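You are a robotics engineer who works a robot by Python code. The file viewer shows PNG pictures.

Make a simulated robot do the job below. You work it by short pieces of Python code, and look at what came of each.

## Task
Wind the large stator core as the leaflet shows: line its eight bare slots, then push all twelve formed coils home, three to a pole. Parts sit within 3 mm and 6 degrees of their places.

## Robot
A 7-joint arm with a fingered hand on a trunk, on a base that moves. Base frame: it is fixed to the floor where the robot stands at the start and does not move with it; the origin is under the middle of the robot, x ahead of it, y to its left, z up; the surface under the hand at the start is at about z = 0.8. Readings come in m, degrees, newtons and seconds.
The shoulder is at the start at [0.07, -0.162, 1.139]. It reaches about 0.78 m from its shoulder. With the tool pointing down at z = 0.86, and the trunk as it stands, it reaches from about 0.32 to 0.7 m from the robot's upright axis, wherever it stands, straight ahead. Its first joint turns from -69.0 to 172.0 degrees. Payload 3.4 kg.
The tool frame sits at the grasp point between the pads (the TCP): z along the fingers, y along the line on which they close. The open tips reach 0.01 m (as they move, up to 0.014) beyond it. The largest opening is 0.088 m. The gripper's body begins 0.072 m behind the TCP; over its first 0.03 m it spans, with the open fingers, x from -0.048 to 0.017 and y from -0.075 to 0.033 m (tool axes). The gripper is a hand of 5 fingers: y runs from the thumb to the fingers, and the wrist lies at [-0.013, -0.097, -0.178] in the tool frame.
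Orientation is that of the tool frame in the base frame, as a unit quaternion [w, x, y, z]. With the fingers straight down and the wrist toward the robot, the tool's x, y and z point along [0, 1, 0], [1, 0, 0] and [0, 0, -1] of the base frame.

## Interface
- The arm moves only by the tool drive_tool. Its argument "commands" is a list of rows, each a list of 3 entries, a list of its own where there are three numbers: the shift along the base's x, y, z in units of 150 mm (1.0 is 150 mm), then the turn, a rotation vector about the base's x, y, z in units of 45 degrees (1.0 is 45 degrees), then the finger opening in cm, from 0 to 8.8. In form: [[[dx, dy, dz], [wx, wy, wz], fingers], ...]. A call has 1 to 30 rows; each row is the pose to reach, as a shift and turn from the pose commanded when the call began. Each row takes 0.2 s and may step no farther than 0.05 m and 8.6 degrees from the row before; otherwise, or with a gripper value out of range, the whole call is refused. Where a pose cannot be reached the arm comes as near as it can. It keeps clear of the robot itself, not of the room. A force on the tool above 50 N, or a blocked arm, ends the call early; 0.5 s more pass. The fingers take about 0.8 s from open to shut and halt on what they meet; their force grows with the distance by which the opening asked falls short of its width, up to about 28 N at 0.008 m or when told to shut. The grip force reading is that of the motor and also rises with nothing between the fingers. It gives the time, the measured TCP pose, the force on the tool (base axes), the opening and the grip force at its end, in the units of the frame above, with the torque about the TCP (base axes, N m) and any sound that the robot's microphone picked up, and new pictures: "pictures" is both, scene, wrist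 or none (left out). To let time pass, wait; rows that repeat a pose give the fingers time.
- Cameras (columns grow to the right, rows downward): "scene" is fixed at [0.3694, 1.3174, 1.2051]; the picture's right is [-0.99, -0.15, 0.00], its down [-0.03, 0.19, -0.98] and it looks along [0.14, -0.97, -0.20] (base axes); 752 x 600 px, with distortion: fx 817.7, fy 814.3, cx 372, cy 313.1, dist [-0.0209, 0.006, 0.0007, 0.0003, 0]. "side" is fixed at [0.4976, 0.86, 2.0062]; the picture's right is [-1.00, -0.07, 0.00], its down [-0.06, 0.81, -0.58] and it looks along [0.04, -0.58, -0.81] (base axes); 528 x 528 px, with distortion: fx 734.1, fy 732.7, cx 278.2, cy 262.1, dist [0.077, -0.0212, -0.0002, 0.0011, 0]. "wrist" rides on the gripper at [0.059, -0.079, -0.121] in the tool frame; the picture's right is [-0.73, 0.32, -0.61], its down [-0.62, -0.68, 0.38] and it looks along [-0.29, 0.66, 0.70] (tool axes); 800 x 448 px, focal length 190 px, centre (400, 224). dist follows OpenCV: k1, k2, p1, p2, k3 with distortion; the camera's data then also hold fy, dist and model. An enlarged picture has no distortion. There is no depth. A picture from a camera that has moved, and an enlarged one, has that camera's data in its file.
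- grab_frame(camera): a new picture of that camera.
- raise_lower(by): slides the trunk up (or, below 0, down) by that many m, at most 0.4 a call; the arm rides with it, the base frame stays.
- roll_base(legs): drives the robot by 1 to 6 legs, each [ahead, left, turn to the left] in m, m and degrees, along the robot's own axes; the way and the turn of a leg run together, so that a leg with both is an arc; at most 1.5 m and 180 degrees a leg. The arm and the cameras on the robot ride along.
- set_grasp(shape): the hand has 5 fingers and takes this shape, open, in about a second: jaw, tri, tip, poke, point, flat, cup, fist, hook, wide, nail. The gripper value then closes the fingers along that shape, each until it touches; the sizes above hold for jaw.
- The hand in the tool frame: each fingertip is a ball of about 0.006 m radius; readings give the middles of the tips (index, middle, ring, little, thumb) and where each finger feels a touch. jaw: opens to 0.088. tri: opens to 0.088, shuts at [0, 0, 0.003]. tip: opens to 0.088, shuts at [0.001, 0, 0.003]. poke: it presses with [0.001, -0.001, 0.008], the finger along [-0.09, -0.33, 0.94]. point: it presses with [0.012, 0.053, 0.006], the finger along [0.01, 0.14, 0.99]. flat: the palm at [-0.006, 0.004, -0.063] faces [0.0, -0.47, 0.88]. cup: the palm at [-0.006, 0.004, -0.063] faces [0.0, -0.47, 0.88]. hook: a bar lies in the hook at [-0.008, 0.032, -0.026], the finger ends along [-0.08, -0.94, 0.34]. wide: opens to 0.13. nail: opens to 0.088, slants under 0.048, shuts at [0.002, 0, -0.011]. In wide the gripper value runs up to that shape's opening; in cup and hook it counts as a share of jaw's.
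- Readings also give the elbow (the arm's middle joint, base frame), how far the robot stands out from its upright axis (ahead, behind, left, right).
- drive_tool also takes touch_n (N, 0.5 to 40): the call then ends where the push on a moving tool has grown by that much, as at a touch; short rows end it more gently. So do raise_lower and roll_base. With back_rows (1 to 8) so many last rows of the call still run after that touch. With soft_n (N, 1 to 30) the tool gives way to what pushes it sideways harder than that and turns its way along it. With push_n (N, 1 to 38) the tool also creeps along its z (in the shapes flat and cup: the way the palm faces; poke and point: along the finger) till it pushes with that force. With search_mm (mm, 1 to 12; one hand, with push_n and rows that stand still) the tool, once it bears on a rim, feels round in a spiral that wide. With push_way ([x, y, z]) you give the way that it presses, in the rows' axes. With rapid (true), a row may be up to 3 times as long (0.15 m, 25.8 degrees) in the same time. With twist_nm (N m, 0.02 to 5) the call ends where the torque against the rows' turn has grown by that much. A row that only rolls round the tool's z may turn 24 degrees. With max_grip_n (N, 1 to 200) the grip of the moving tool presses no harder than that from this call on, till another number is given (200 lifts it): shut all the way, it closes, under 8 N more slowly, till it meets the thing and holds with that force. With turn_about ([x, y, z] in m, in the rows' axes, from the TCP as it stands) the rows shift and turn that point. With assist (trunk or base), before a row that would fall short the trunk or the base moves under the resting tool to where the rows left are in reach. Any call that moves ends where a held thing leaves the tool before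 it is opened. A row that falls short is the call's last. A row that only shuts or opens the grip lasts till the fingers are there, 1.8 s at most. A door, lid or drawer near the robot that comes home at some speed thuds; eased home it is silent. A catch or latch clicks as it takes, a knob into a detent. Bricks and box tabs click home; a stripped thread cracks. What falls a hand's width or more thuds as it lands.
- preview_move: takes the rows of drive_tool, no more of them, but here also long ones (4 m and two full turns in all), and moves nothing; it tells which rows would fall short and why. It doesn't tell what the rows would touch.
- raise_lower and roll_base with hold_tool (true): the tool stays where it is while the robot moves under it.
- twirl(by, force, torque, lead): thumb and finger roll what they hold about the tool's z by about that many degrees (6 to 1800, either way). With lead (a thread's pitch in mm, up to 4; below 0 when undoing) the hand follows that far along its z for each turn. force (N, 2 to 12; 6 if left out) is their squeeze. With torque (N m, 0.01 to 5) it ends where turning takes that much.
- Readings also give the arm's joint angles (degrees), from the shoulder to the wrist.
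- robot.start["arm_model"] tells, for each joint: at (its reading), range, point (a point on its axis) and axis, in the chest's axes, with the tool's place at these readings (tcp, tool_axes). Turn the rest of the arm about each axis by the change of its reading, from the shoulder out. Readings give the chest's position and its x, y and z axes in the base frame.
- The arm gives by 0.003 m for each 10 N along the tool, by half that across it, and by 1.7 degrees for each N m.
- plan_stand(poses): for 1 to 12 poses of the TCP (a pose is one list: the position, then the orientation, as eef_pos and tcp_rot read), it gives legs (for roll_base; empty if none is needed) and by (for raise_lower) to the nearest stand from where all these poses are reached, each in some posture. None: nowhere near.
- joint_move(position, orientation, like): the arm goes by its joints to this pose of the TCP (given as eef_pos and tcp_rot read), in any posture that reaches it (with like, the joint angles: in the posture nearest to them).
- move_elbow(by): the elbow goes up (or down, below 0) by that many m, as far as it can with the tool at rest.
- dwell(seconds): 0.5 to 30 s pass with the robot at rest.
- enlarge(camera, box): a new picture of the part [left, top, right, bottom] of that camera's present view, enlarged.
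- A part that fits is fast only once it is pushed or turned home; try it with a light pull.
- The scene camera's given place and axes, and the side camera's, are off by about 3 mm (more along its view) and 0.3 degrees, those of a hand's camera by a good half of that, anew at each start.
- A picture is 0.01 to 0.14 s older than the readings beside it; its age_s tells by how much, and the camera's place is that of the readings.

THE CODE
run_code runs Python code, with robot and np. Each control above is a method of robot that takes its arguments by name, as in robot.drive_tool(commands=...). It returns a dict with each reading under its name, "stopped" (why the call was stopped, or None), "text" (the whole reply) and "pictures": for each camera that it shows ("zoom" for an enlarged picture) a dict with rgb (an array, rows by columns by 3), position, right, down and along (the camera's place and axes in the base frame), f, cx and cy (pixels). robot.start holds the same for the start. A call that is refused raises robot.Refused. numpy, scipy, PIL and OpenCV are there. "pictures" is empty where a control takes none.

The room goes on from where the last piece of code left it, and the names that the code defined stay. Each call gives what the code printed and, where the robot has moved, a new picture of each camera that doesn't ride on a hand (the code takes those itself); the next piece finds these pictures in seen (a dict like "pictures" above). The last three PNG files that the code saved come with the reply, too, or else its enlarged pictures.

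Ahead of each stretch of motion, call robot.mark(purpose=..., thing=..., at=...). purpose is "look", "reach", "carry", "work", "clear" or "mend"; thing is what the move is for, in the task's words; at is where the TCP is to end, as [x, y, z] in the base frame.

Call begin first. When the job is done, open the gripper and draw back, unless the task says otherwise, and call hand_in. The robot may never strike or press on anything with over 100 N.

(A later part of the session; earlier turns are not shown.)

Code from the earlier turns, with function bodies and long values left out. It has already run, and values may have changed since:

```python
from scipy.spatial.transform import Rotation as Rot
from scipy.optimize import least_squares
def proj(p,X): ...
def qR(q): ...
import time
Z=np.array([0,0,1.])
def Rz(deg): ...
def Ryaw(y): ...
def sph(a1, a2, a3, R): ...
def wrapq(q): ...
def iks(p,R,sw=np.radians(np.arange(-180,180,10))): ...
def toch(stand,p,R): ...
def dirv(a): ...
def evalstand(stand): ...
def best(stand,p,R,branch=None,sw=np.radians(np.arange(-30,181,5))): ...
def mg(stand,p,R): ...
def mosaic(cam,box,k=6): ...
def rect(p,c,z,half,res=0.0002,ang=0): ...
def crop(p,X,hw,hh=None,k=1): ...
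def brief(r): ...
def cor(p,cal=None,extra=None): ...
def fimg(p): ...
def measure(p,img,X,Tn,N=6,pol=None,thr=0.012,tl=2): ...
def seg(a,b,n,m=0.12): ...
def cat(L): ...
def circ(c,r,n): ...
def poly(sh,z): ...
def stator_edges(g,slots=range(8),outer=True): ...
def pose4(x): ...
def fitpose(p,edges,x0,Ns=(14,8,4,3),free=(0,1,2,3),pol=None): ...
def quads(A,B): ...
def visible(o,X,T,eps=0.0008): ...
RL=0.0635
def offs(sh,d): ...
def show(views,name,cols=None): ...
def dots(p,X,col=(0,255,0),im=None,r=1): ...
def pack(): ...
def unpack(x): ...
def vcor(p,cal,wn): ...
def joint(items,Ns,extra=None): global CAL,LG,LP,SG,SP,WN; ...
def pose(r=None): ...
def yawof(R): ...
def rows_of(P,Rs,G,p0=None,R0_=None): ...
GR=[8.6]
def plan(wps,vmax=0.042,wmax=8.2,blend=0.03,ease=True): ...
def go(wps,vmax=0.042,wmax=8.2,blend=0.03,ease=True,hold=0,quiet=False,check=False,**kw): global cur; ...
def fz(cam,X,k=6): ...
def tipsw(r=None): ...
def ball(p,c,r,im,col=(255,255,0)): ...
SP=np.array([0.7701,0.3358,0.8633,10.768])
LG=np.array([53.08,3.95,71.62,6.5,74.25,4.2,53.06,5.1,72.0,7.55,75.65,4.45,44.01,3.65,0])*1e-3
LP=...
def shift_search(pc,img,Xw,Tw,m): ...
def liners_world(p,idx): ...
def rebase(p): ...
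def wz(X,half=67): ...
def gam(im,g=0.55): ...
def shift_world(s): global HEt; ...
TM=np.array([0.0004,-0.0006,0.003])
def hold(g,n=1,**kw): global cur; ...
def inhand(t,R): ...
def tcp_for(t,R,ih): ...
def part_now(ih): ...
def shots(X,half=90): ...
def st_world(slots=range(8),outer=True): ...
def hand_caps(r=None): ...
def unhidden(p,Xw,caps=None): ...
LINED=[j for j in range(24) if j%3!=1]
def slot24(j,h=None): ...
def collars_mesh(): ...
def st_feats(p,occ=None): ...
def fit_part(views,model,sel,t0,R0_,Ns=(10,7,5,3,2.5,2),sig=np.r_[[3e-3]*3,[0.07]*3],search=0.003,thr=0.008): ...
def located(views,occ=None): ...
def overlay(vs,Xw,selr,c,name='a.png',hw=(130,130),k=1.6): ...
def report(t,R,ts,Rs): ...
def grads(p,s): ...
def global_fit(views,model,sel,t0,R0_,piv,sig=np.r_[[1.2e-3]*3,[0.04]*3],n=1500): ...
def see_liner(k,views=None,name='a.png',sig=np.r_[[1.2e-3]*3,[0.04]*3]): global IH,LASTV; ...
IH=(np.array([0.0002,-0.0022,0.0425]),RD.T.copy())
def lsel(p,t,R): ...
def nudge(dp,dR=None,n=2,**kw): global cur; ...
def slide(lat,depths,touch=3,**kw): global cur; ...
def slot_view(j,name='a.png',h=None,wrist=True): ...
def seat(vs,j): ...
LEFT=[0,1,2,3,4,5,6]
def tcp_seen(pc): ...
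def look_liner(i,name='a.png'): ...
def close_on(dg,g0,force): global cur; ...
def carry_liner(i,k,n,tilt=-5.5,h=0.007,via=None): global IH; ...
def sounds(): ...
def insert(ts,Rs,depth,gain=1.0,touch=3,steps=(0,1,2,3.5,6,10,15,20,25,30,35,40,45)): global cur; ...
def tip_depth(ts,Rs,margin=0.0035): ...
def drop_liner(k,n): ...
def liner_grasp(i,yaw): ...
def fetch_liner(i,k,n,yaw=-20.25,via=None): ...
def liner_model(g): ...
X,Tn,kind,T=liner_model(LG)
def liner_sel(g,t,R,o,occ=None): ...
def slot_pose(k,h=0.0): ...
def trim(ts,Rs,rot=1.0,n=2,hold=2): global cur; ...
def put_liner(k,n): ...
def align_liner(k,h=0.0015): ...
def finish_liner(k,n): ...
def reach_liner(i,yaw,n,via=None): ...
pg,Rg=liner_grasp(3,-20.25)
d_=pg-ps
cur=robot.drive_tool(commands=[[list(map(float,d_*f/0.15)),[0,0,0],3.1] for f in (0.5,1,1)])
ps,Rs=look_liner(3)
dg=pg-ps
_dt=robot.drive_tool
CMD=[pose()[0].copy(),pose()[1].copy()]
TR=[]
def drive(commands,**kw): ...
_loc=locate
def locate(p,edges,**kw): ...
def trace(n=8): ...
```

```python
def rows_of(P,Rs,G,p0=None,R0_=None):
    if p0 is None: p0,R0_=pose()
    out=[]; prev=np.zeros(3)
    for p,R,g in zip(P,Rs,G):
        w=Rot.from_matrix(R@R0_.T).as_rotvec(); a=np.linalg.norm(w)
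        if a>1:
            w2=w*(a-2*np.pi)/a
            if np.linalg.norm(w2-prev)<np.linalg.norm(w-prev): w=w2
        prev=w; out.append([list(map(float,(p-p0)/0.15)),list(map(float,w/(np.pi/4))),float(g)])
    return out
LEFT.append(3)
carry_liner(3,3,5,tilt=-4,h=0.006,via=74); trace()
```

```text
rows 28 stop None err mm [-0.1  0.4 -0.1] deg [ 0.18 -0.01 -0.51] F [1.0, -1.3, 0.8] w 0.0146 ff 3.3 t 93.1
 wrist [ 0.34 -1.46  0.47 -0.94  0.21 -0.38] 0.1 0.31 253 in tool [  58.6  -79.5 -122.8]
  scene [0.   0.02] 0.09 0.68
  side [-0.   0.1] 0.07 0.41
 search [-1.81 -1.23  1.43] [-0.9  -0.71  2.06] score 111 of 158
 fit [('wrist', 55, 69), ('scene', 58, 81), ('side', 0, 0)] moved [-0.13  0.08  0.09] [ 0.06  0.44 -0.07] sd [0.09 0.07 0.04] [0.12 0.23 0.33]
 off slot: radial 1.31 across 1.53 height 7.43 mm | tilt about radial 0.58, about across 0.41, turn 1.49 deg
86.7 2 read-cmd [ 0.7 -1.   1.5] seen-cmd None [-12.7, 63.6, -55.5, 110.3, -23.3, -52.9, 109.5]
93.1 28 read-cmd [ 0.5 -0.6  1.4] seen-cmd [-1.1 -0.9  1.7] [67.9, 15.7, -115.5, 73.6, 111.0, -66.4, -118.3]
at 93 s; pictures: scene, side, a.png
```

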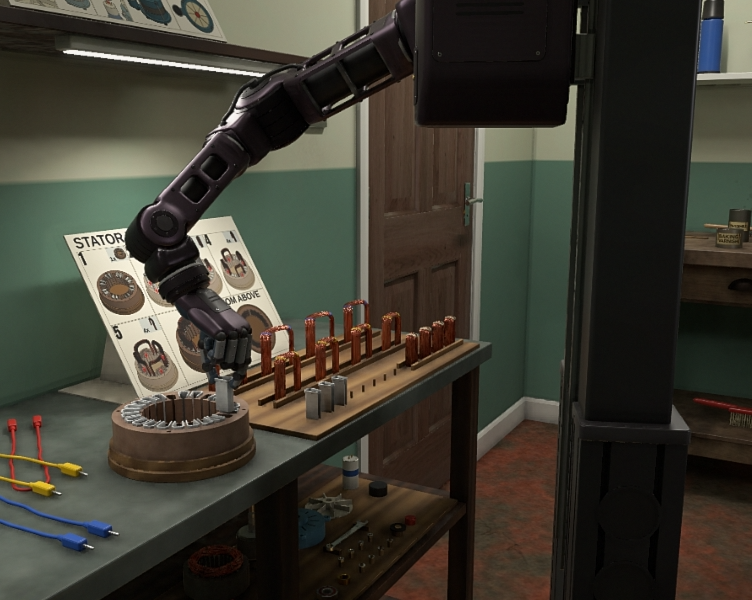

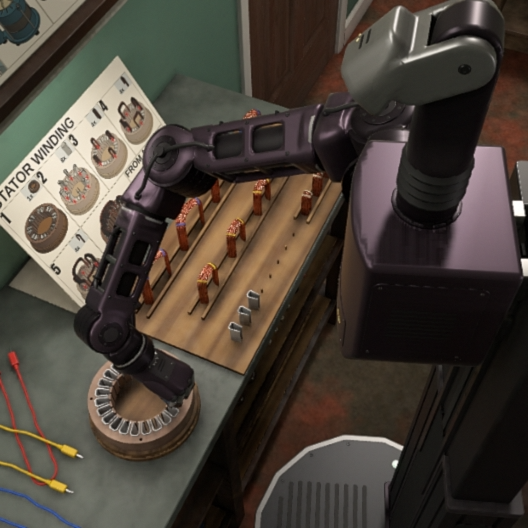

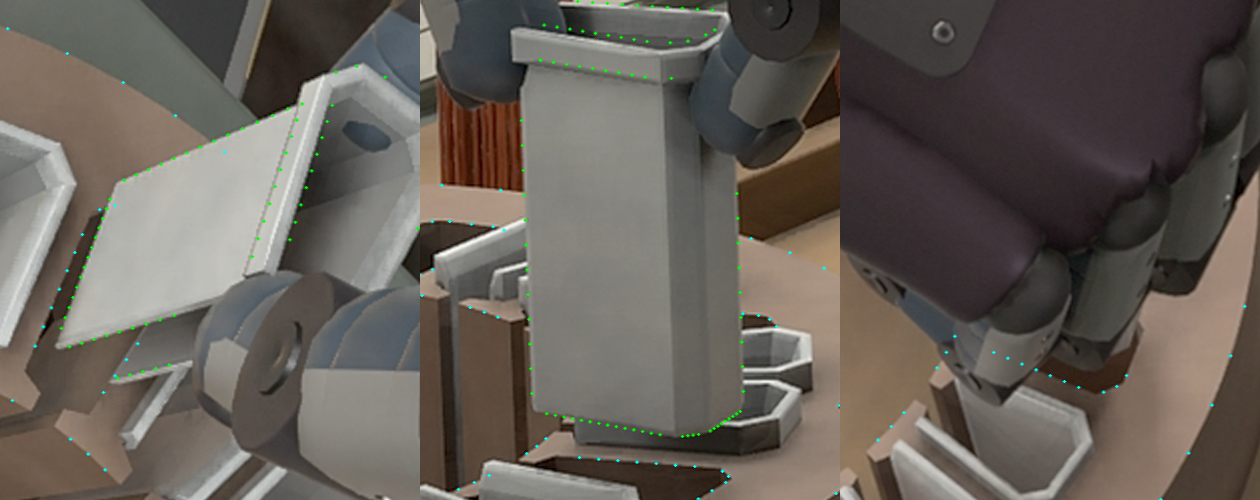

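```python
finish_liner(3,5); trace()
```

```text
rows 6 stop None err mm [-1.8 -0.5 -1. ] deg [-0.02 -0.11  0.29] F [-0.1, 0.2, 0.2] w 0.0168 ff 3.3 t 94.4
 wrist [ 1.27 -1.23 -0.13 -0.73 -0.31  0.53] 0.1 0.3 244 in tool [  58.   -79.7 -123.7]
  scene [0.05 0.05] 0.1 0.66
  side [-0.02  0.12] 0.09 0.38
 search [1.16 0.23 1.4 ] [0.38 1.43 0.7 ] score 108 of 137
 fit [('wrist', 51, 63), ('scene', 63, 84), ('side', 0, 0)] moved [-0.24  0.03  0.15] [-0.05  0.66  0.72] sd [0.08 0.06 0.04] [0.12 0.22 0.35]
 off slot: radial 1.68 across 0.34 height 2.06 mm | tilt about radial 0.10, about across -2.00, turn 1.71 deg
trim err [0.2 1.7 1. ] F [-0.3, -0.6, 0.5] w 0.0167 t 95.7 [67.6, 16.2, -116.6, 74.5, 110.5, -62.2, -116.1]
 wrist [-0.48 -2.15  0.74 -0.44  0.14 -1.56] 0.1 0.31 251 in tool [  59.6  -79.1 -122.4]
  scene [0.03 0.05] 0.1 0.66
  side [-0.07  0.04] 0.06 0.4
 search [-1.03 -1.34 -1.91] [-0.11 -0.38 -0.23] score 113 of 150
 fit [('wrist', 53, 68), ('scene', 56, 67), ('side', 0, 0)] moved [-0.12  0.12 -0.1 ] [-0.02  0.23  0.03] sd [0.09 0.07 0.05] [0.13 0.23 0.36]
 off slot: radial 0.82 across -0.38 height 0.02 mm | tilt about radial -0.03, about across 0.11, turn -0.14 deg
trim err [ 0.4 -1.3 -1.4] F [0.3, -0.6, -1.2] w 0.0155 t 96.6 [67.7, 16.4, -116.5, 74.5, 110.5, -62.4, -116.3]
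 wrist [ 0.76 -2.3   0.58 -0.77 -0.07 -1.19] 0.11 0.29 239 in tool [  58.8  -78.7 -123.3]
  scene [0.02 0.07] 0.11 0.67
  side [-0.01  0.12] 0.08 0.38
 search [-0.64  1.22  0.7 ] [ 0.34 -0.17 -0.44] score 90 of 109
 fit [('wrist', 52, 69), ('scene', 52, 67), ('side', 0, 0)] moved [-0.07  0.2  -0.  ] [ 0.16  0.01 -0.25] sd [0.08 0.07 0.05] [0.13 0.22 0.34]
 off slot: radial 0.29 across -0.34 height 0.31 mm | tilt about radial -0.55, about across 0.17, turn -0.83 deg
slide read [-0.1 -0.1 -0.8] F [0.2, 0.6, 1.6] | None w 0.0155 t 97.8 []
 wrist [ 0.11 -1.52  0.91 -0.29  0.01 -1.46] 0.12 0.29 249 in tool [  58.7  -79.2 -122.4]
  scene [0.02 0.07] 0.1 0.67
  side [-0.06  0.03] 0.06 0.4
 search [ 0.82 -0.21 -0.48] [-1.12 -1.18 -0.41] score 86 of 106
 fit [('wrist', 49, 55), ('scene', 50, 51), ('side', 0, 0)] moved [ 0.24 -0.55  0.03] [-0.64 -0.24  0.41] sd [0.12 0.22 0.04] [0.27 0.23 0.33]
 off slot: radial -1.76 across 0.89 height -0.93 mm | tilt about radial 0.87, about across 1.93, turn -0.81 deg
NOT IN
86.7 2 read-cmd [ 0.7 -1.   1.5] seen-cmd None [-12.7, 63.6, -55.5, 110.3, -23.3, -52.9, 109.5]
93.1 28 read-cmd [ 0.5 -0.6  1.4] seen-cmd [-1.1 -0.9  1.7] [67.9, 15.7, -115.5, 73.6, 111.0, -66.4, -118.3]
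94.4 6 read-cmd [-1.2 -1.1  0.4] seen-cmd [-2.5 -0.7  1.7] [66.8, 15.8, -114.9, 72.3, 111.3, -65.8, -119.1]
95.7 4 read-cmd [-1.1  0.7  1.4] seen-cmd [-3.2 -0.4  1.2] [67.6, 16.2, -116.6, 74.5, 110.5, -62.2, -116.1]
96.6 4 read-cmd [-0.7 -0.6  0. ] seen-cmd [-3.2 -0.8  0.8] [67.7, 16.4, -116.5, 74.5, 110.5, -62.4, -116.3]
97.8 4 read-cmd [-1.  -0.3  2. ] seen-cmd [-2.8 -0.5  1.8] [67.4, 16.2, -116.4, 73.9, 110.5, -62.5, -116.6]
at 98 s; pictures: scene, side, a.png
```

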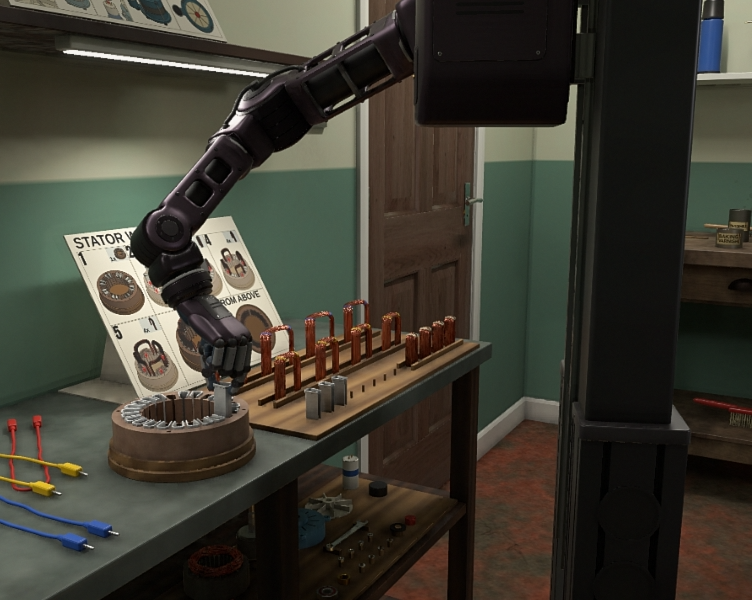

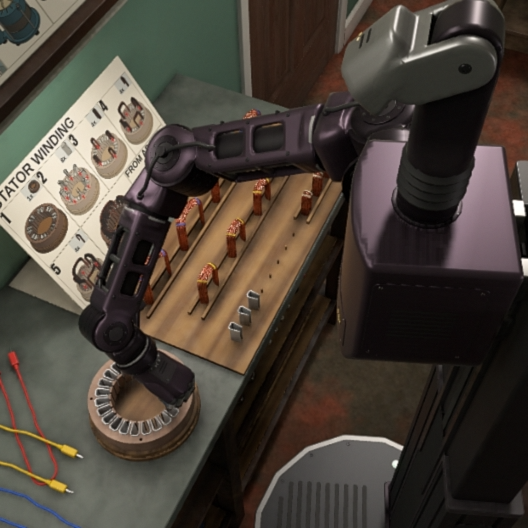

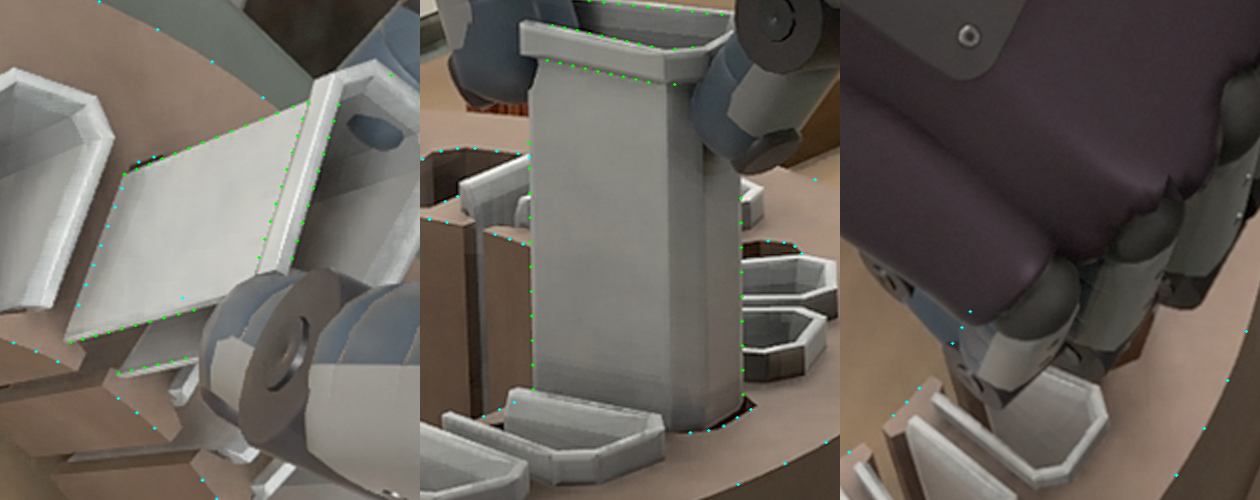

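```python
CN=np.array([-0.01042,0,0])
def tipped(k,rad,z,tilt):
    """liner pose with its narrow lower corner rad outward of its place and z above the core, tipped about that corner"""
    ts,Rs=slot_pose(k); R=Rs@Rot.from_euler('y',tilt,degrees=True).as_matrix()
    return ts+Rs@(CN+np.array([rad,0,z])*1e-3)-R@CN,R
def corner(k):
    t,R=part_now(IH); ts,Rs=slot_pose(k); c=Rs.T@(t+R@CN-ts)-CN; Rl=Rs.T@R
    o=np.r_[c*1e3,np.degrees(np.arctan2(-Rl[1,2],Rl[2,2])),np.degrees(np.arctan2(Rl[0,2],Rl[2,2])),np.degrees(np.arctan2(Rl[1,0],Rl[0,0]))]
    print(' corner: radial %.2f across %.2f z %.2f | lean across %.2f, tip %.2f, turn %.2f'%tuple(o)); return o
robot.mark(purpose='mend',thing='slot liner 5',at=list(map(float,pose()[0]+0.004*Z)))
p0,R0_=pose(); pt,Rt=tcp_for(*tipped(3,2.0,2.0,-8),IH)
go([(p0+0.003*Z,R0_,0),(pt,Rt,0)],vmax=0.004,wmax=3,hold=3,blend=0); time.sleep(0.5)
see_liner(3,sig=np.r_[[1.3e-3]*3,[0.03]*3]); corner(3); trace(3)
```

```text
rows 9 stop None err mm [ 1.   0.3 -1.1] deg [-0.29  0.18 -0.12] F [-0.2, -0.5, -0.3] w 0.0155 ff 3.2 t 99.6
 wrist [-0.15 -2.37  0.76 -0.93 -0.1   0.61] 0.12 0.3 251 in tool [  59.5  -78.8 -122.7]
  scene [0.02 0.06] 0.1 0.67
  side [0.02 0.1 ] 0.07 0.47
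 search [-0.62 -0.71  0.68] [ 1.4   1.25 -0.06] score 130 of 174
 fit [('wrist', 40, 71), ('scene', 60, 76), ('side', 25, 29)] moved [ 0.06 -0.24 -0.06] [-0.52 -0.15  0.22] sd [0.08 0.09 0.04] [0.15 0.21 0.32]
 off slot: radial 2.44 across 0.04 height 3.17 mm | tilt about radial -0.32, about across -9.36, turn 0.06 deg
 corner: radial 2.58 across 0.02 z 1.47 | lean across -0.31, tip -9.37, turn 0.09
96.6 4 read-cmd [-0.7 -0.6  0. ] seen-cmd [-3.2 -0.8  0.8] [67.7, 16.4, -116.5, 74.5, 110.5, -62.4, -116.3]
97.8 4 read-cmd [-1.  -0.3  2. ] seen-cmd [-2.8 -0.5  1.8] [67.4, 16.2, -116.4, 73.9, 110.5, -62.5, -116.6]
99.6 9 read-cmd [-0.  -0.1  0.9] seen-cmd [-2.5 -0.9  1.4] [65.3, 13.0, -114.4, 60.5, 121.8, -73.4, -129.4]
at 100 s; pictures: scene, side, a.png
```

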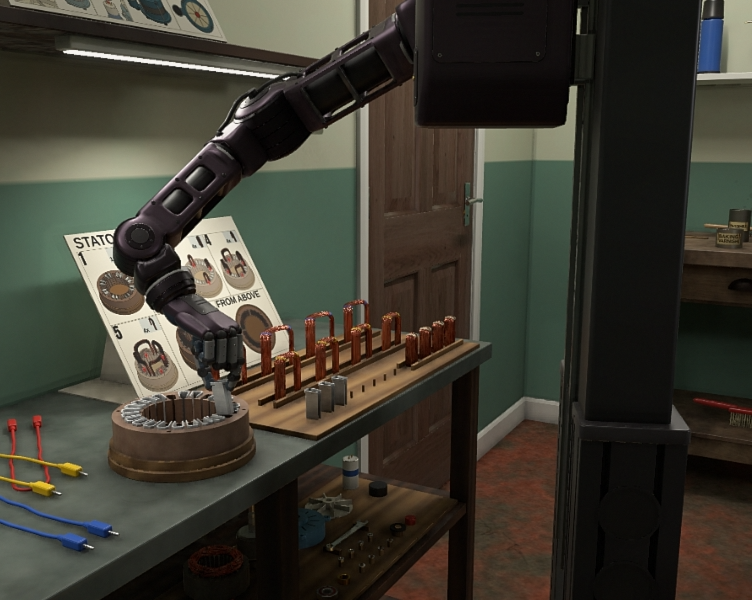

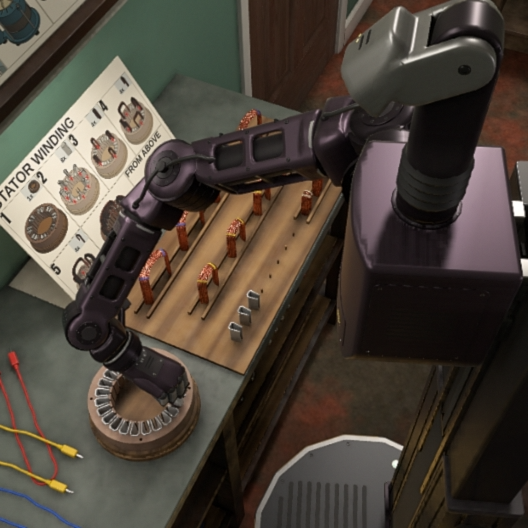

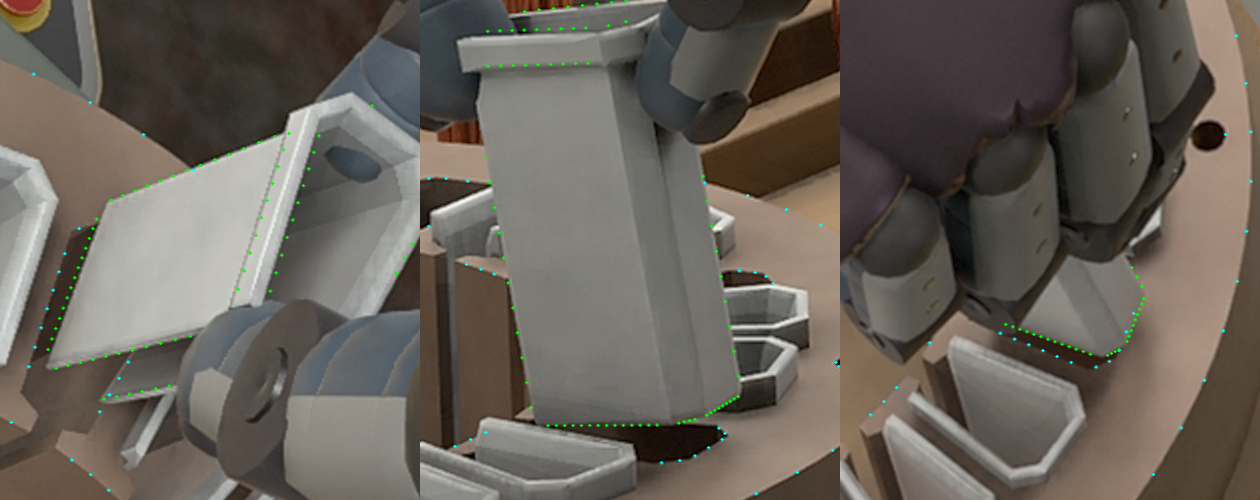

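```python
t,R=part_now(IH); vs=located(LASTV,T@R.T+t); x=np.zeros(6); g=LG.copy(); g[12]=0.0435
idx=[0,1,3,4,5,7,9,12,13]
for N in (3.5,3,2.5,2,2):
    Xm,Tm=liner_model(g)[:2]; t1,R1=t+x[:3],Rot.from_rotvec(x[3:]).as_matrix()@R; obs=[]
    for p in vs:
        m,n,ok=measure(p,fimg(p),Xm@R1.T+t1,Tm@R1.T,N,thr=0.006); obs.append((p,m,n,ok&lsel(p,t1,R1)))
    def res(y):
        gg=g.copy(); gg[idx]=y[6:]; Xm=liner_model(gg)[0]; R2=Rot.from_rotvec(y[3:6]).as_matrix()@R
        r=np.concatenate([((proj(p,Xm[ok]@R2.T+t+y[:3])-m[ok])*n[ok]).sum(1) for p,m,n,ok in obs]); return np.r_[np.sign(r)*0.7*np.sqrt(np.log1p((r/0.7)**2)),(y[6:]-LG[idx])/4e-4]
    s=least_squares(res,np.r_[x,g[idx]],x_scale=1e-3); x=s.x[:6]; g[idx]=s.x[6:]
print(x[:3]*1e3,np.degrees(x[3:]),'\n',g*1e3,'\n',LG*1e3,(abs(s.fun)<0.7).sum(),len(s.fun))
t1,R1=t+x[:3],Rot.from_rotvec(x[3:]).as_matrix()@R; Xm=liner_model(g)[0]
overlay(vs[:2],Xm@R1.T+t1,[lsel(p,t1,R1) for p in vs],t1+0.02*Z,'a.png',hw=(105,125),k=3)
```

```text
wrist [-0.16 -2.35  0.77 -1.05 -0.1   0.63] 0.11 0.3 250 in tool [  59.5  -78.8 -122.7]
  scene [0.02 0.06] 0.1 0.67
  side [0.02 0.1 ] 0.07 0.48
[-0.246   0.2291  0.1488] [ 0.0152 -0.3033  0.35  ] 
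 [52.8946  3.9457 71.62    6.2748 74.0055  4.254  53.06    5.8412 72.09    8.2225 75.95    4.585  43.5226  3.1714  0.    ] 
 [53.08   3.95  71.62   6.5   74.25   4.2   53.06   5.4   72.09   7.862 75.95   4.585 44.01   3.65   0.   ] 156 182
at 100 s; pictures: a.png
```

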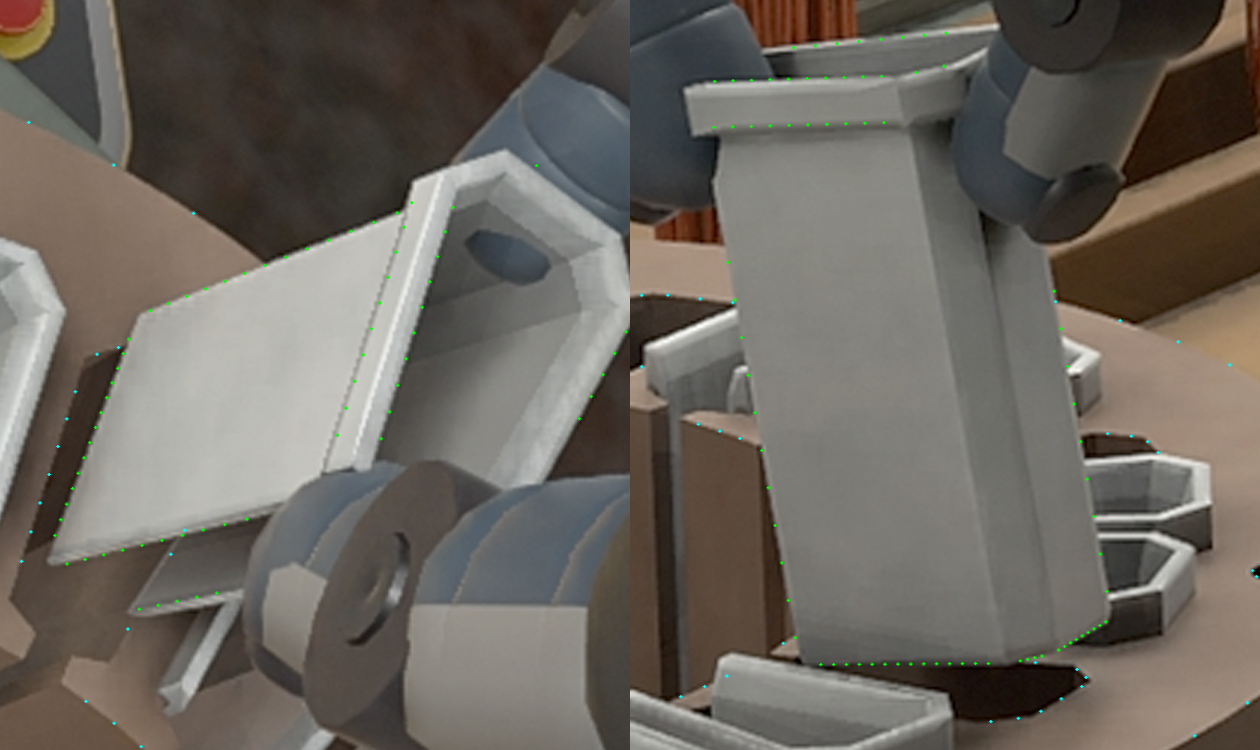

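```python
LG=g.copy(); LG[[0,2,4,6,8,10]]+=0.00025; X,Tn,kind,T=liner_model(LG); HL=LG[12]; LP[:,2]+=0.0003; CN=np.array([LG[0]-RL,0,0])
def slot24(j,h=None):
    a=SP[3]+7.5+15*j; return SP[:3]+RL*dirv(a)+(-(LG[12]-0.0034) if h is None else h)*Z,Rz(a)
see_liner(3,LASTV,sig=np.r_[[0.6e-3]*3,[0.01]*3]); c=corner(3)
def enter_liner(k,n):
    global cur
    robot.mark(purpose='work',thing='slot liner %d into its slot'%n,at=list(map(float,tcp_for(*slot_pose(k,-0.026),IH)[0])))
    path=[(2.0,0.7,-8),(2.0,-0.6,-8),(1.3,-1.7,-8),(0.2,-1.9,-8),(-0.7,-2.0,-7.5),(-0.7,-2.8,-5.5),(-0.6,-4.2,-3.3),(-0.4,-6,-1.5)]
    PP=[tcp_for(*tipped(k,*a),IH) for a in path]
    cur=robot.drive_tool(commands=rows_of([a for a,b in PP],[b for a,b in PP],[0]*len(PP)),touch_n=3)
    print('enter',((pose()[0]-PP[-1][0])*1e3).round(1),cur['wrist_force'],cur['stopped'],cur['gripper_width'],cur['time_s']); time.sleep(0.4)
    see_liner(k,sig=np.r_[[1.2e-3]*3,[0.025]*3]); return corner(k)
c=enter_liner(3,5); trace(3)
```

```text
wrist [-0.16 -2.35  0.77 -1.05 -0.1   0.63] 0.11 0.3 250 in tool [  59.5  -78.8 -122.7]
  scene [0.02 0.06] 0.1 0.67
  side [0.02 0.1 ] 0.07 0.48
 search [ 0.13 -0.08  0.09] [0.29 0.16 0.21] score 144 of 175
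 fit [('wrist', 67, 69), ('scene', 63, 76), ('side', 24, 30)] moved [-0.    0.09 -0.01] [-0.29 -0.53  0.12] sd [0.07 0.06 0.04] [0.11 0.21 0.3 ]
 off slot: radial 2.47 across -0.14 height 3.28 mm | tilt about radial -0.36, about across -9.00, turn 0.39 deg
 corner: radial 2.60 across -0.22 z 1.66 | lean across -0.33, tip -9.00, turn 0.43
enter [-0.7  0.7  0.9] [-0.1, -0.2, -0.6] None 0.0155 101.8
 wrist [-1.16 -1.27  1.4  -0.21  0.11 -0.52] 0.09 0.3 250 in tool [  59.3  -79.5 -121.2]
  scene [0.02 0.06] 0.11 0.65
  side [-0.02  0.12] 0.07 0.41
 search [ 1.24 -0.23 -1.19] [-1.35  0.6  -0.29] score 82 of 97
 fit [('wrist', 48, 51), ('scene', 45, 46), ('side', 0, 0)] moved [ 0.07 -0.26  0.05] [-0.28 -0.05 -0.17] sd [0.14 0.24 0.04] [0.3  0.26 0.36]
 off slot: radial -0.59 across 0.49 height -5.97 mm | tilt about radial 1.51, about across -1.96, turn -0.33 deg
 corner: radial -0.58 across 0.55 z -6.32 | lean across 1.50, tip -1.97, turn -0.36
97.8 4 read-cmd [-1.  -0.3  2. ] seen-cmd [-2.8 -0.5  1.8] [67.4, 16.2, -116.4, 73.9, 110.5, -62.5, -116.6]
99.6 9 read-cmd [-0.  -0.1  0.9] seen-cmd [-2.5 -0.9  1.3] [65.3, 13.0, -114.4, 60.5, 121.8, -73.4, -129.4]
101.8 8 read-cmd [-0.7  0.7  1.8] seen-cmd [-2.3 -0.2  0.5] [66.7, 14.9, -116.7, 69.4, 114.8, -64.2, -121.7]
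at 102 s; pictures: scene, side, a.png
```

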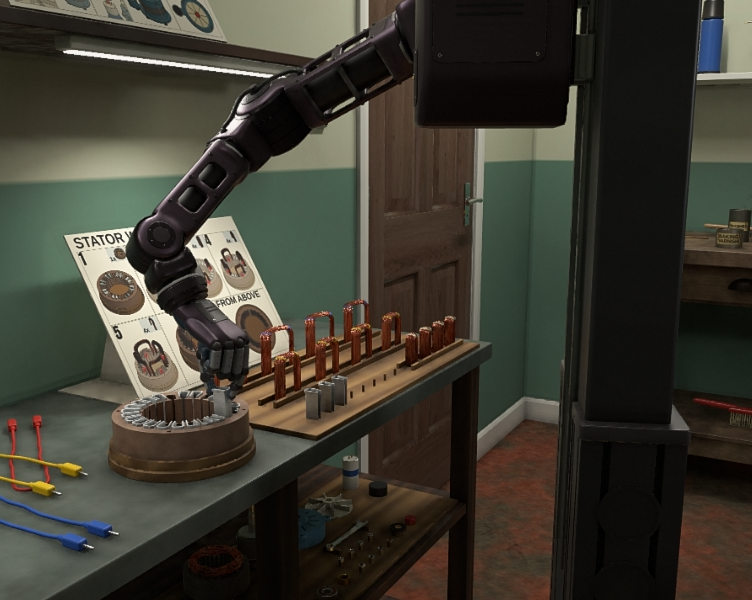

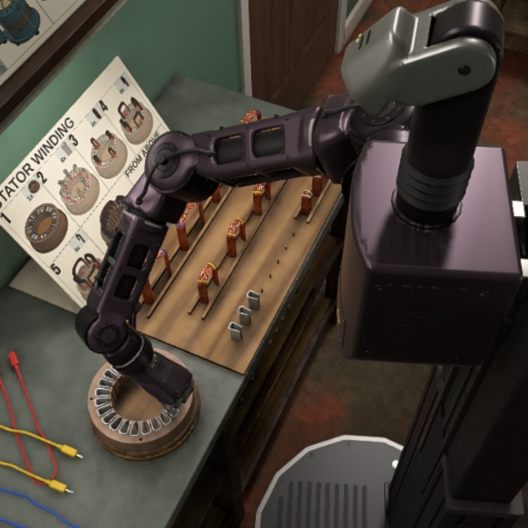

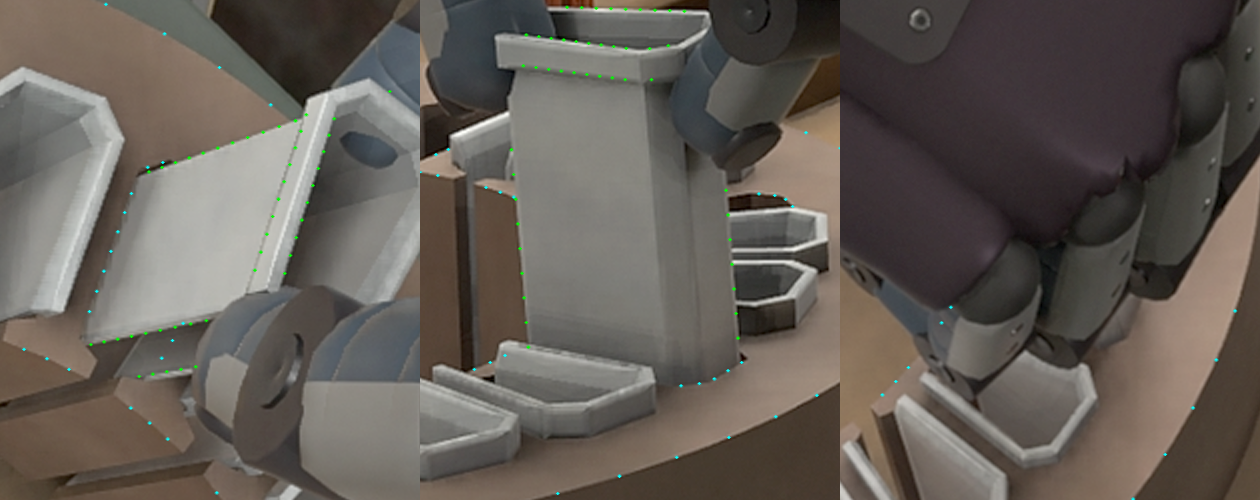

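```python
def sink_liner(k,n):
    global cur
    ts,Rs=slot_pose(k); dep=min(tip_depth(ts,Rs,0.004),0.031); t,R=part_now(IH); z0=t[2]-ts[2]; w=Rot.from_matrix(Rs@R.T).as_rotvec()
    m=int(np.ceil((dep+z0)/0.005)); PP=[]
    for i in range(1,m+1):
        f=min(1,i/2); PP.append(tcp_for(t+(ts-t)*[f,f,0]-(dep+z0)*i/m*Z,Rot.from_rotvec(w*f).as_matrix()@R,IH))
    cur=robot.drive_tool(commands=rows_of([a for a,b in PP],[b for a,b in PP],[0]*m),touch_n=3.5)
    sh=(pose()[0]-PP[-1][0])*1e3; print('sink',sh.round(1),round(dep*1e3,1),cur['wrist_force'],cur['stopped'],cur['gripper_width'],cur['time_s'])
    if sh[2]<8: drop_liner(k,n); return True
sink_liner(3,5)
```

```text
sink [-1.6  0.4  0. ] 27.2 [1.6, -0.5, 1.4] None 0.0154 103.1
w 0.0304 ff 0.0 F [-0.6, 1.3, 0.5] None t 104.3
 wrist [-0.92 -0.87  0.19 -0.52  0.78 -0.68] 0.21 0.28 252 in tool [  59.3  -80.5 -122. ]
  scene [0.01 0.06] 0.11 0.57
  side [-0.02  0.1 ] 0.1 0.37
 search [ 0.   -0.35  0.28] [-0.07  0.03  0.06] score 46 of 49
 fit [('wrist', 23, 23), ('scene', 26, 26), ('side', 0, 0)] moved [-0.09 -0.08  0.05] [-0.09 -0.01 -0.03] sd [0.18 0.14 0.05] [0.16 0.16 0.17]
slot 10 top off (radial,across,up) mm [0.02 0.37 0.33]
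at 104 s; pictures: scene, side, b.png
```

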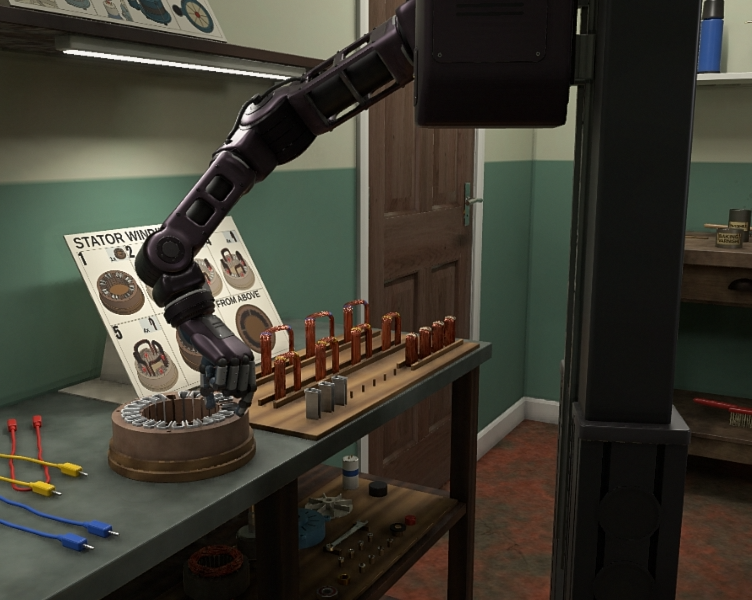

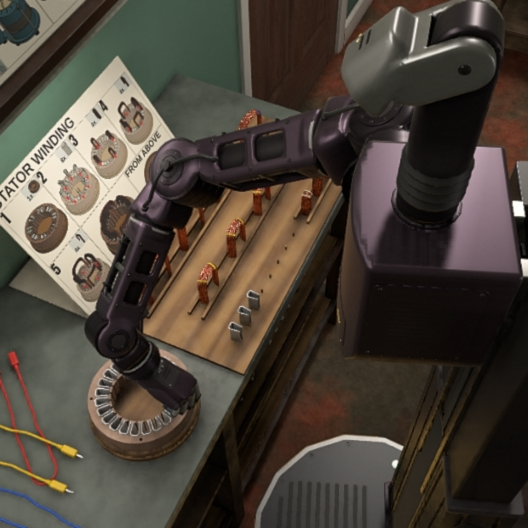

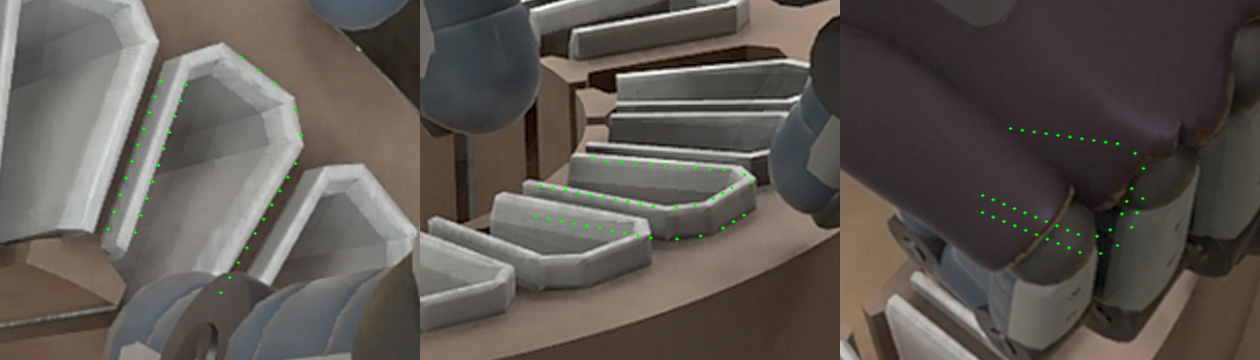

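```python
def go(wps,vmax=0.042,wmax=8.2,blend=0.03,ease=True,hold=0,quiet=False,check=False,tail=None,**kw):
    """tail: (pos,R,opening,n) a slow straight ending of n rows"""
    global cur
    P,Rs,G=plan(wps,vmax,wmax,blend,ease)
    if tail is not None:
        a,Ra,ga=P[-1],Rs[-1],G[-1]; b,Rb,gb,n=tail; w=np.arange(n,0,-1.)**0.8; rv=Rot.from_matrix(Rb@Ra.T).as_rotvec()
        for f in np.cumsum(w)/w.sum(): P.append(a+f*(b-a)); Rs.append(Rot.from_rotvec(f*rv).as_matrix()@Ra); G.append(ga+f*(gb-ga))
    P+=P[-1:]*hold; Rs+=Rs[-1:]*hold; G+=G[-1:]*hold
    p0,R0_=pose()
    if check:
        k=np.unique(np.linspace(0,len(P)-1,min(len(P),30)).round().astype(int))
        tx=robot.preview_move(commands=rows_of([P[i] for i in k],[Rs[i] for i in k],[G[i] for i in k]))['text']
        if not tx.startswith('every row'): raise RuntimeError(tx)
    cuts=[0,len(P)] if len(P)<=30 else [0,max(len(P)-30,min(30,len(P)-(tail[3] if tail else 0)-hold)),len(P)]
    for i,j in zip(cuts[:-1],cuts[1:]):
        cur=robot.drive_tool(commands=rows_of(P[i:j],Rs[i:j],G[i:j],p0,R0_),**kw); p0,R0_=P[j-1],Rs[j-1]
        if cur['stopped']: break
    GR[0]=G[-1]; p,R=pose()
    if not quiet: print('rows',len(P),'stop',cur['stopped'],'err mm',((p-P[-1])*1000).round(1),'deg',np.degrees(Rot.from_matrix(R@Rs[-1].T).as_rotvec()).round(2),'F',cur['wrist_force'],'w',cur['gripper_width'],'ff',cur['finger_force'],'t',cur['time_s'])
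    return cur
def reach_liner(i,yaw,n,via=None):
    pg,Rg=liner_grasp(i,yaw); p0,R0_=pose(); zt=0.907
    robot.mark(purpose='reach',thing='slot liner %d'%n,at=list(map(float,pg)))
    w=[(np.r_[p0[:2],zt],R0_,3.2)]+([(np.r_[(p0[:2]+pg[:2])/2,zt],Ryaw(via),3.3)] if via is not None else [])
    go(w+[(np.r_[pg[:2],zt-0.005],Rg,3.5),(pg+0.018*Z,Rg,3.5)],tail=(pg,Rg,3.3,3),blend=0.02,check=True,hold=1); time.sleep(0.6)
    ps,Rs=look_liner(i); print('to go (tool axes)',(Rg.T@(pg-ps)*1e3).round(2)); return pg-ps
dg=reach_liner(2,159.75,6); trace(2)
```

```text
rows 13 stop None err mm [ 2.4 -0.6 -2.2] deg [ 0.36 -0.31  0.05] F [0.2, 0.0, -0.4] w 0.0329 ff 0.1 t 107.0
 wrist [ 0.09 -2.37 -0.36 -0.08  0.12  0.29] 0.45 0.93 seen-read [-1.9 -1.   1.2]
to go (tool axes) [-1.26  1.02 -1.03]
104.3 1 read-cmd [-2.7  1.2  1.5] seen-cmd [-3.4  0.   1. ] [64.2, 14.8, -116.8, 68.3, 112.3, -61.0, -122.9]
107.0 13 read-cmd [-0.3  0.6 -0.7] seen-cmd [-2.2 -0.4  0.5] [58.2, 49.1, -120.4, 81.8, 109.1, -57.0, -139.4]
at 107 s; pictures: scene, side, a.png
```

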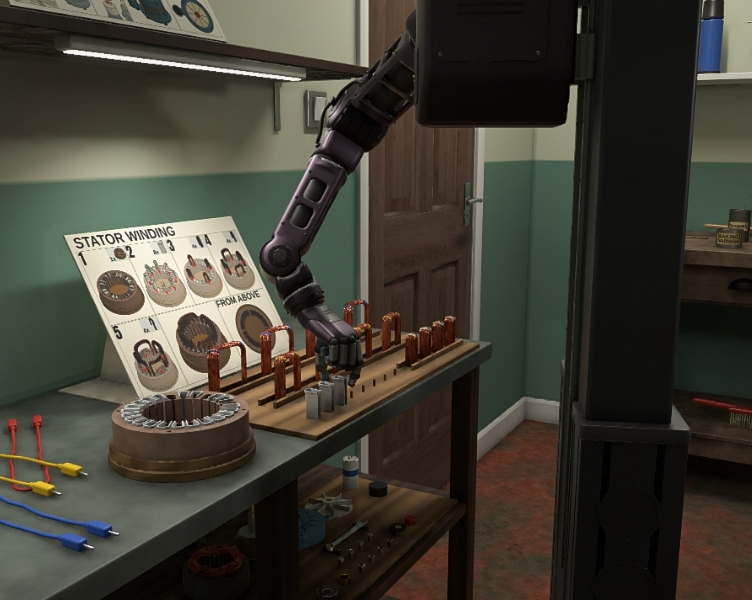

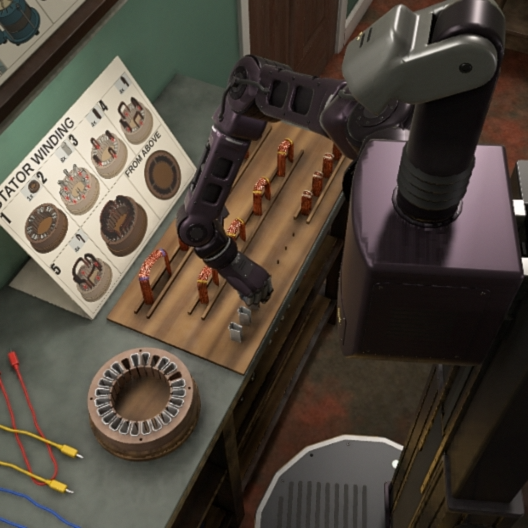

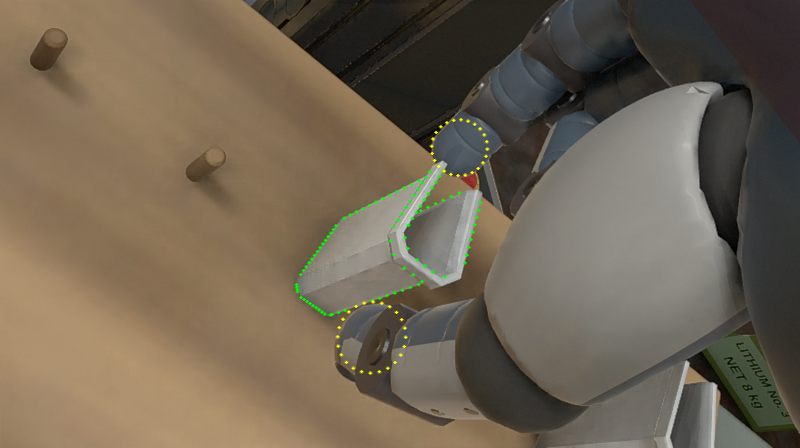

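```python
def carry_liner(i,k,n,tilt=-4,via=None):
    global IH
    t,R=pose4(LP[i]); pg,Rg=liner_grasp(i,yawof(pose()[1])); t_,R_=Rg.T@(t-pg),Rg.T@R
    Rt=Rot.from_euler('x',tilt,degrees=True).as_matrix(); IH=(TM+[0,-0.0008,-0.001]+Rt@(t_-TM),Rt@R_)
    ph,Rh=tcp_for(*tipped(k,2.0,5.5,-8),IH); p0,R0_=pose(); up=ph[2]+0.022
    robot.mark(purpose='carry',thing='slot liner %d'%n,at=list(map(float,ph)))
    dv=(ph-p0)*[1,1,0]; dv/=np.linalg.norm(dv)
    w=[(p0+0.04*Z,R0_,0),(np.r_[p0[:2],up]+0.005*dv,R0_,0)]
    go(w+[(np.r_[ph[:2],up],Rh,0),(ph+0.01*Z,Rh,0)],tail=(ph,Rh,0,3),vmax=0.038,blend=0.015,check=True,hold=1); time.sleep(0.6); LEFT.remove(i)
    see_liner(k,sig=np.r_[[1.5e-3]*3,[0.05]*3]); return corner(k)
close_on(dg,2.7,3.5)
if 0.0145<cur['gripper_width']<0.025: c=carry_liner(2,4,6); trace(3)
```

```text
grip w 0.0178 ff 3.4 F [0.3, -0.4, 0.0] [[0.0011, 0.0148, 0.0027], [-0.0004, -0.0164, 0.0021]] [[0.0008, 0.0126, 0.0019], None, None, None, [0.0001, -0.011, 0.0008]]
rows 23 stop None err mm [0.1 0.5 0.3] deg [ 0.48  0.18 -0.05] F [-0.6, 0.0, -0.2] w 0.0098 ff 3.8 t 113.4
 wrist [-0.6  -0.26 -0.63 -0.26  0.2   0.11] 0.09 0.37 127 in tool [  58.9  -81.3 -122.6]
  scene [0.03 0.08] 0.11 0.62
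  side [-0.02  0.05] 0.17 0.29
 search [0.01 1.63 0.48] [-8.92  9.86  1.74] score 131 of 205
 fit [('wrist', 55, 75), ('scene', 59, 78), ('side', 64, 73)] moved [-0.25  0.01  0.15] [-0.49  0.82 -0.38] sd [0.07 0.05 0.06] [0.17 0.18 0.32]
 off slot: radial 9.38 across -0.61 height 10.07 mm | tilt about radial 1.56, about across -21.99, turn 1.17 deg
 corner: radial 10.14 across -0.76 z 6.19 | lean across 1.88, tip -21.98, turn 0.91
107.0 13 read-cmd [-0.3  0.6 -0.7] seen-cmd [-2.2 -0.4  0.5] [58.2, 49.1, -120.4, 81.8, 109.1, -57.0, -139.4]
108.3 2 read-cmd [-0.7 -0.8  0.3] seen-cmd None [58.4, 49.3, -120.5, 82.4, 108.8, -56.9, -138.9]
113.4 23 read-cmd [-0.6 -0.2  0.5] seen-cmd [-1.3  0.3  0.8] [49.1, 41.5, -95.7, 106.8, 28.6, -52.2, 51.4]
at 113 s; pictures: scene, side, a.png
```

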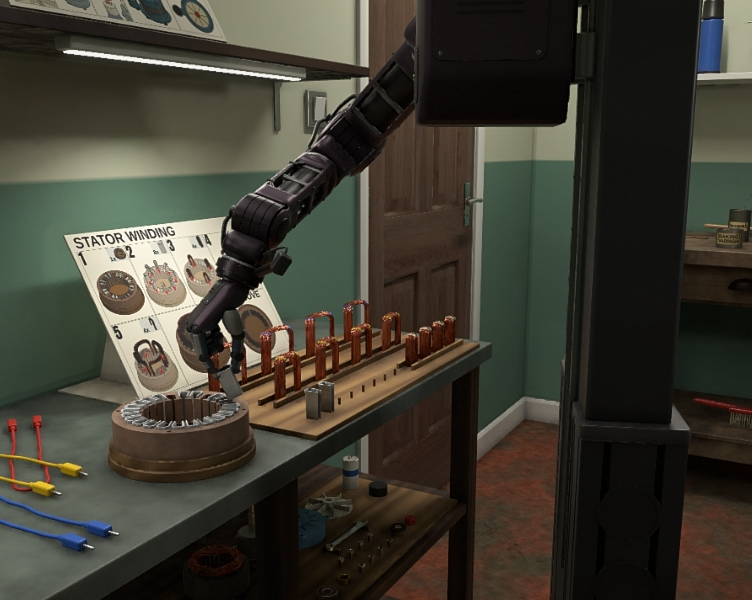

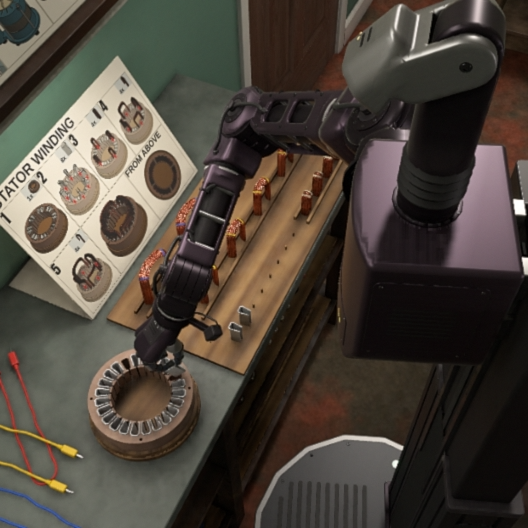

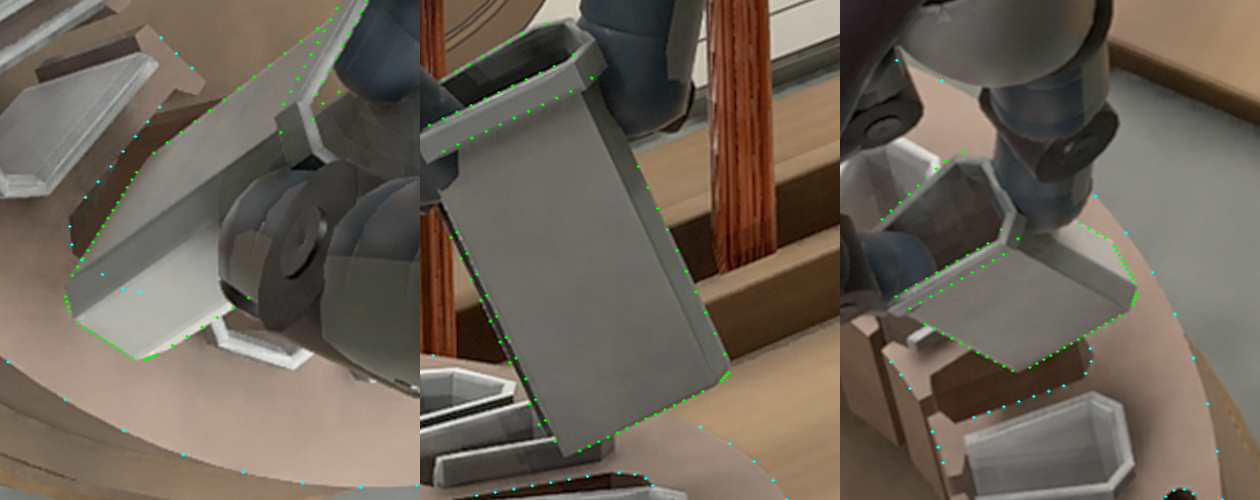

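```python
print(cur['time_s'],cur['gripper_width'],cur['fingertips'],cur.get('touch'),LEFT,sorted(LINED))
def align_tipped(k):
    pt,Rt=tcp_for(*tipped(k,2.0,1.5,-8),IH); p0,R0_=pose(); t,R=part_now(IH)
    ta,Ra=tipped(k,2.0,4.0,-8); w=Rot.from_matrix(Ra@R.T).as_rotvec(); n=max(1,int(np.ceil(np.degrees(np.linalg.norm(w))/4))); c0=t+R@CN; c1=ta+Ra@CN; W=[]
    for f in np.arange(1,n+1)/n:
        Rf=Rot.from_rotvec(w*f).as_matrix()@R; W.append((*tcp_for(c0+(c1-c0)*f-Rf@CN,Rf,IH),0))
    go(W,tail=(pt,Rt,0,2),vmax=0.008,wmax=4,blend=0,hold=1,ease=False); time.sleep(0.5)
    see_liner(k,sig=np.r_[[1.0e-3]*3,[0.025]*3]); return corner(k)
c=align_tipped(4); print(cur['fingertips']); trace(2)
```

```text
113.4 0.0098 [[0.0002, 0.0113, 0.0039], [-0.007, -0.003, -0.045], [-0.0211, -0.0054, -0.0515], [-0.03, -0.0051, -0.0556], [0.001, -0.0115, 0.0024]] [[-0.0007, 0.0122, 0.006], None, None, None, [0.0003, -0.01, 0.0028]] [0, 1] [0, 1, 2, 3, 4, 5, 6, 7, 8, 9, 10, 11, 12, 14, 15, 17, 18, 20, 21, 22, 23]
rows 7 stop None err mm [-0.6  0.  -0.4] deg [0.16 0.02 0.09] F [-0.4, -0.2, 0.5] w 0.0098 ff 3.1 t 114.9
 wrist [-0.13 -0.93 -0.8  -0.41 -0.01  0.14] 0.1 0.37 131 in tool [  59.   -80.8 -123.2]
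  scene [-0.01  0.03] 0.11 0.58
  side [-0.04  0.02] 0.1 0.31
 search [0.04 0.23 0.99] [-0.04 -0.   -0.69] score 161 of 216
 fit [('wrist', 61, 74), ('scene', 67, 80), ('side', 50, 65)] moved [-0.1   0.06 -0.07] [0.03 0.53 0.6 ] sd [0.06 0.05 0.05] [0.14 0.15 0.36]
 off slot: radial 2.23 across -0.75 height 3.43 mm | tilt about radial -0.42, about across -8.37, turn 0.03 deg
 corner: radial 2.34 across -0.77 z 1.92 | lean across -0.42, tip -8.37, turn 0.07
[[0.0002, 0.0113, 0.0039], [-0.007, -0.003, -0.045], [-0.0211, -0.0054, -0.0515], [-0.03, -0.0051, -0.0556], [0.001, -0.0115, 0.0024]]
113.4 23 read-cmd [-0.6 -0.2  0.5] seen-cmd [-1.3  0.3  0.8] [49.1, 41.5, -95.7, 106.8, 28.6, -52.2, 51.4]
114.9 7 read-cmd [-1.2 -0.2  0.1] seen-cmd [-1.6  0.6  1. ] [39.1, 47.2, -91.0, 109.2, 6.2, -40.9, 62.6]
at 115 s; pictures: scene, side, a.png
```

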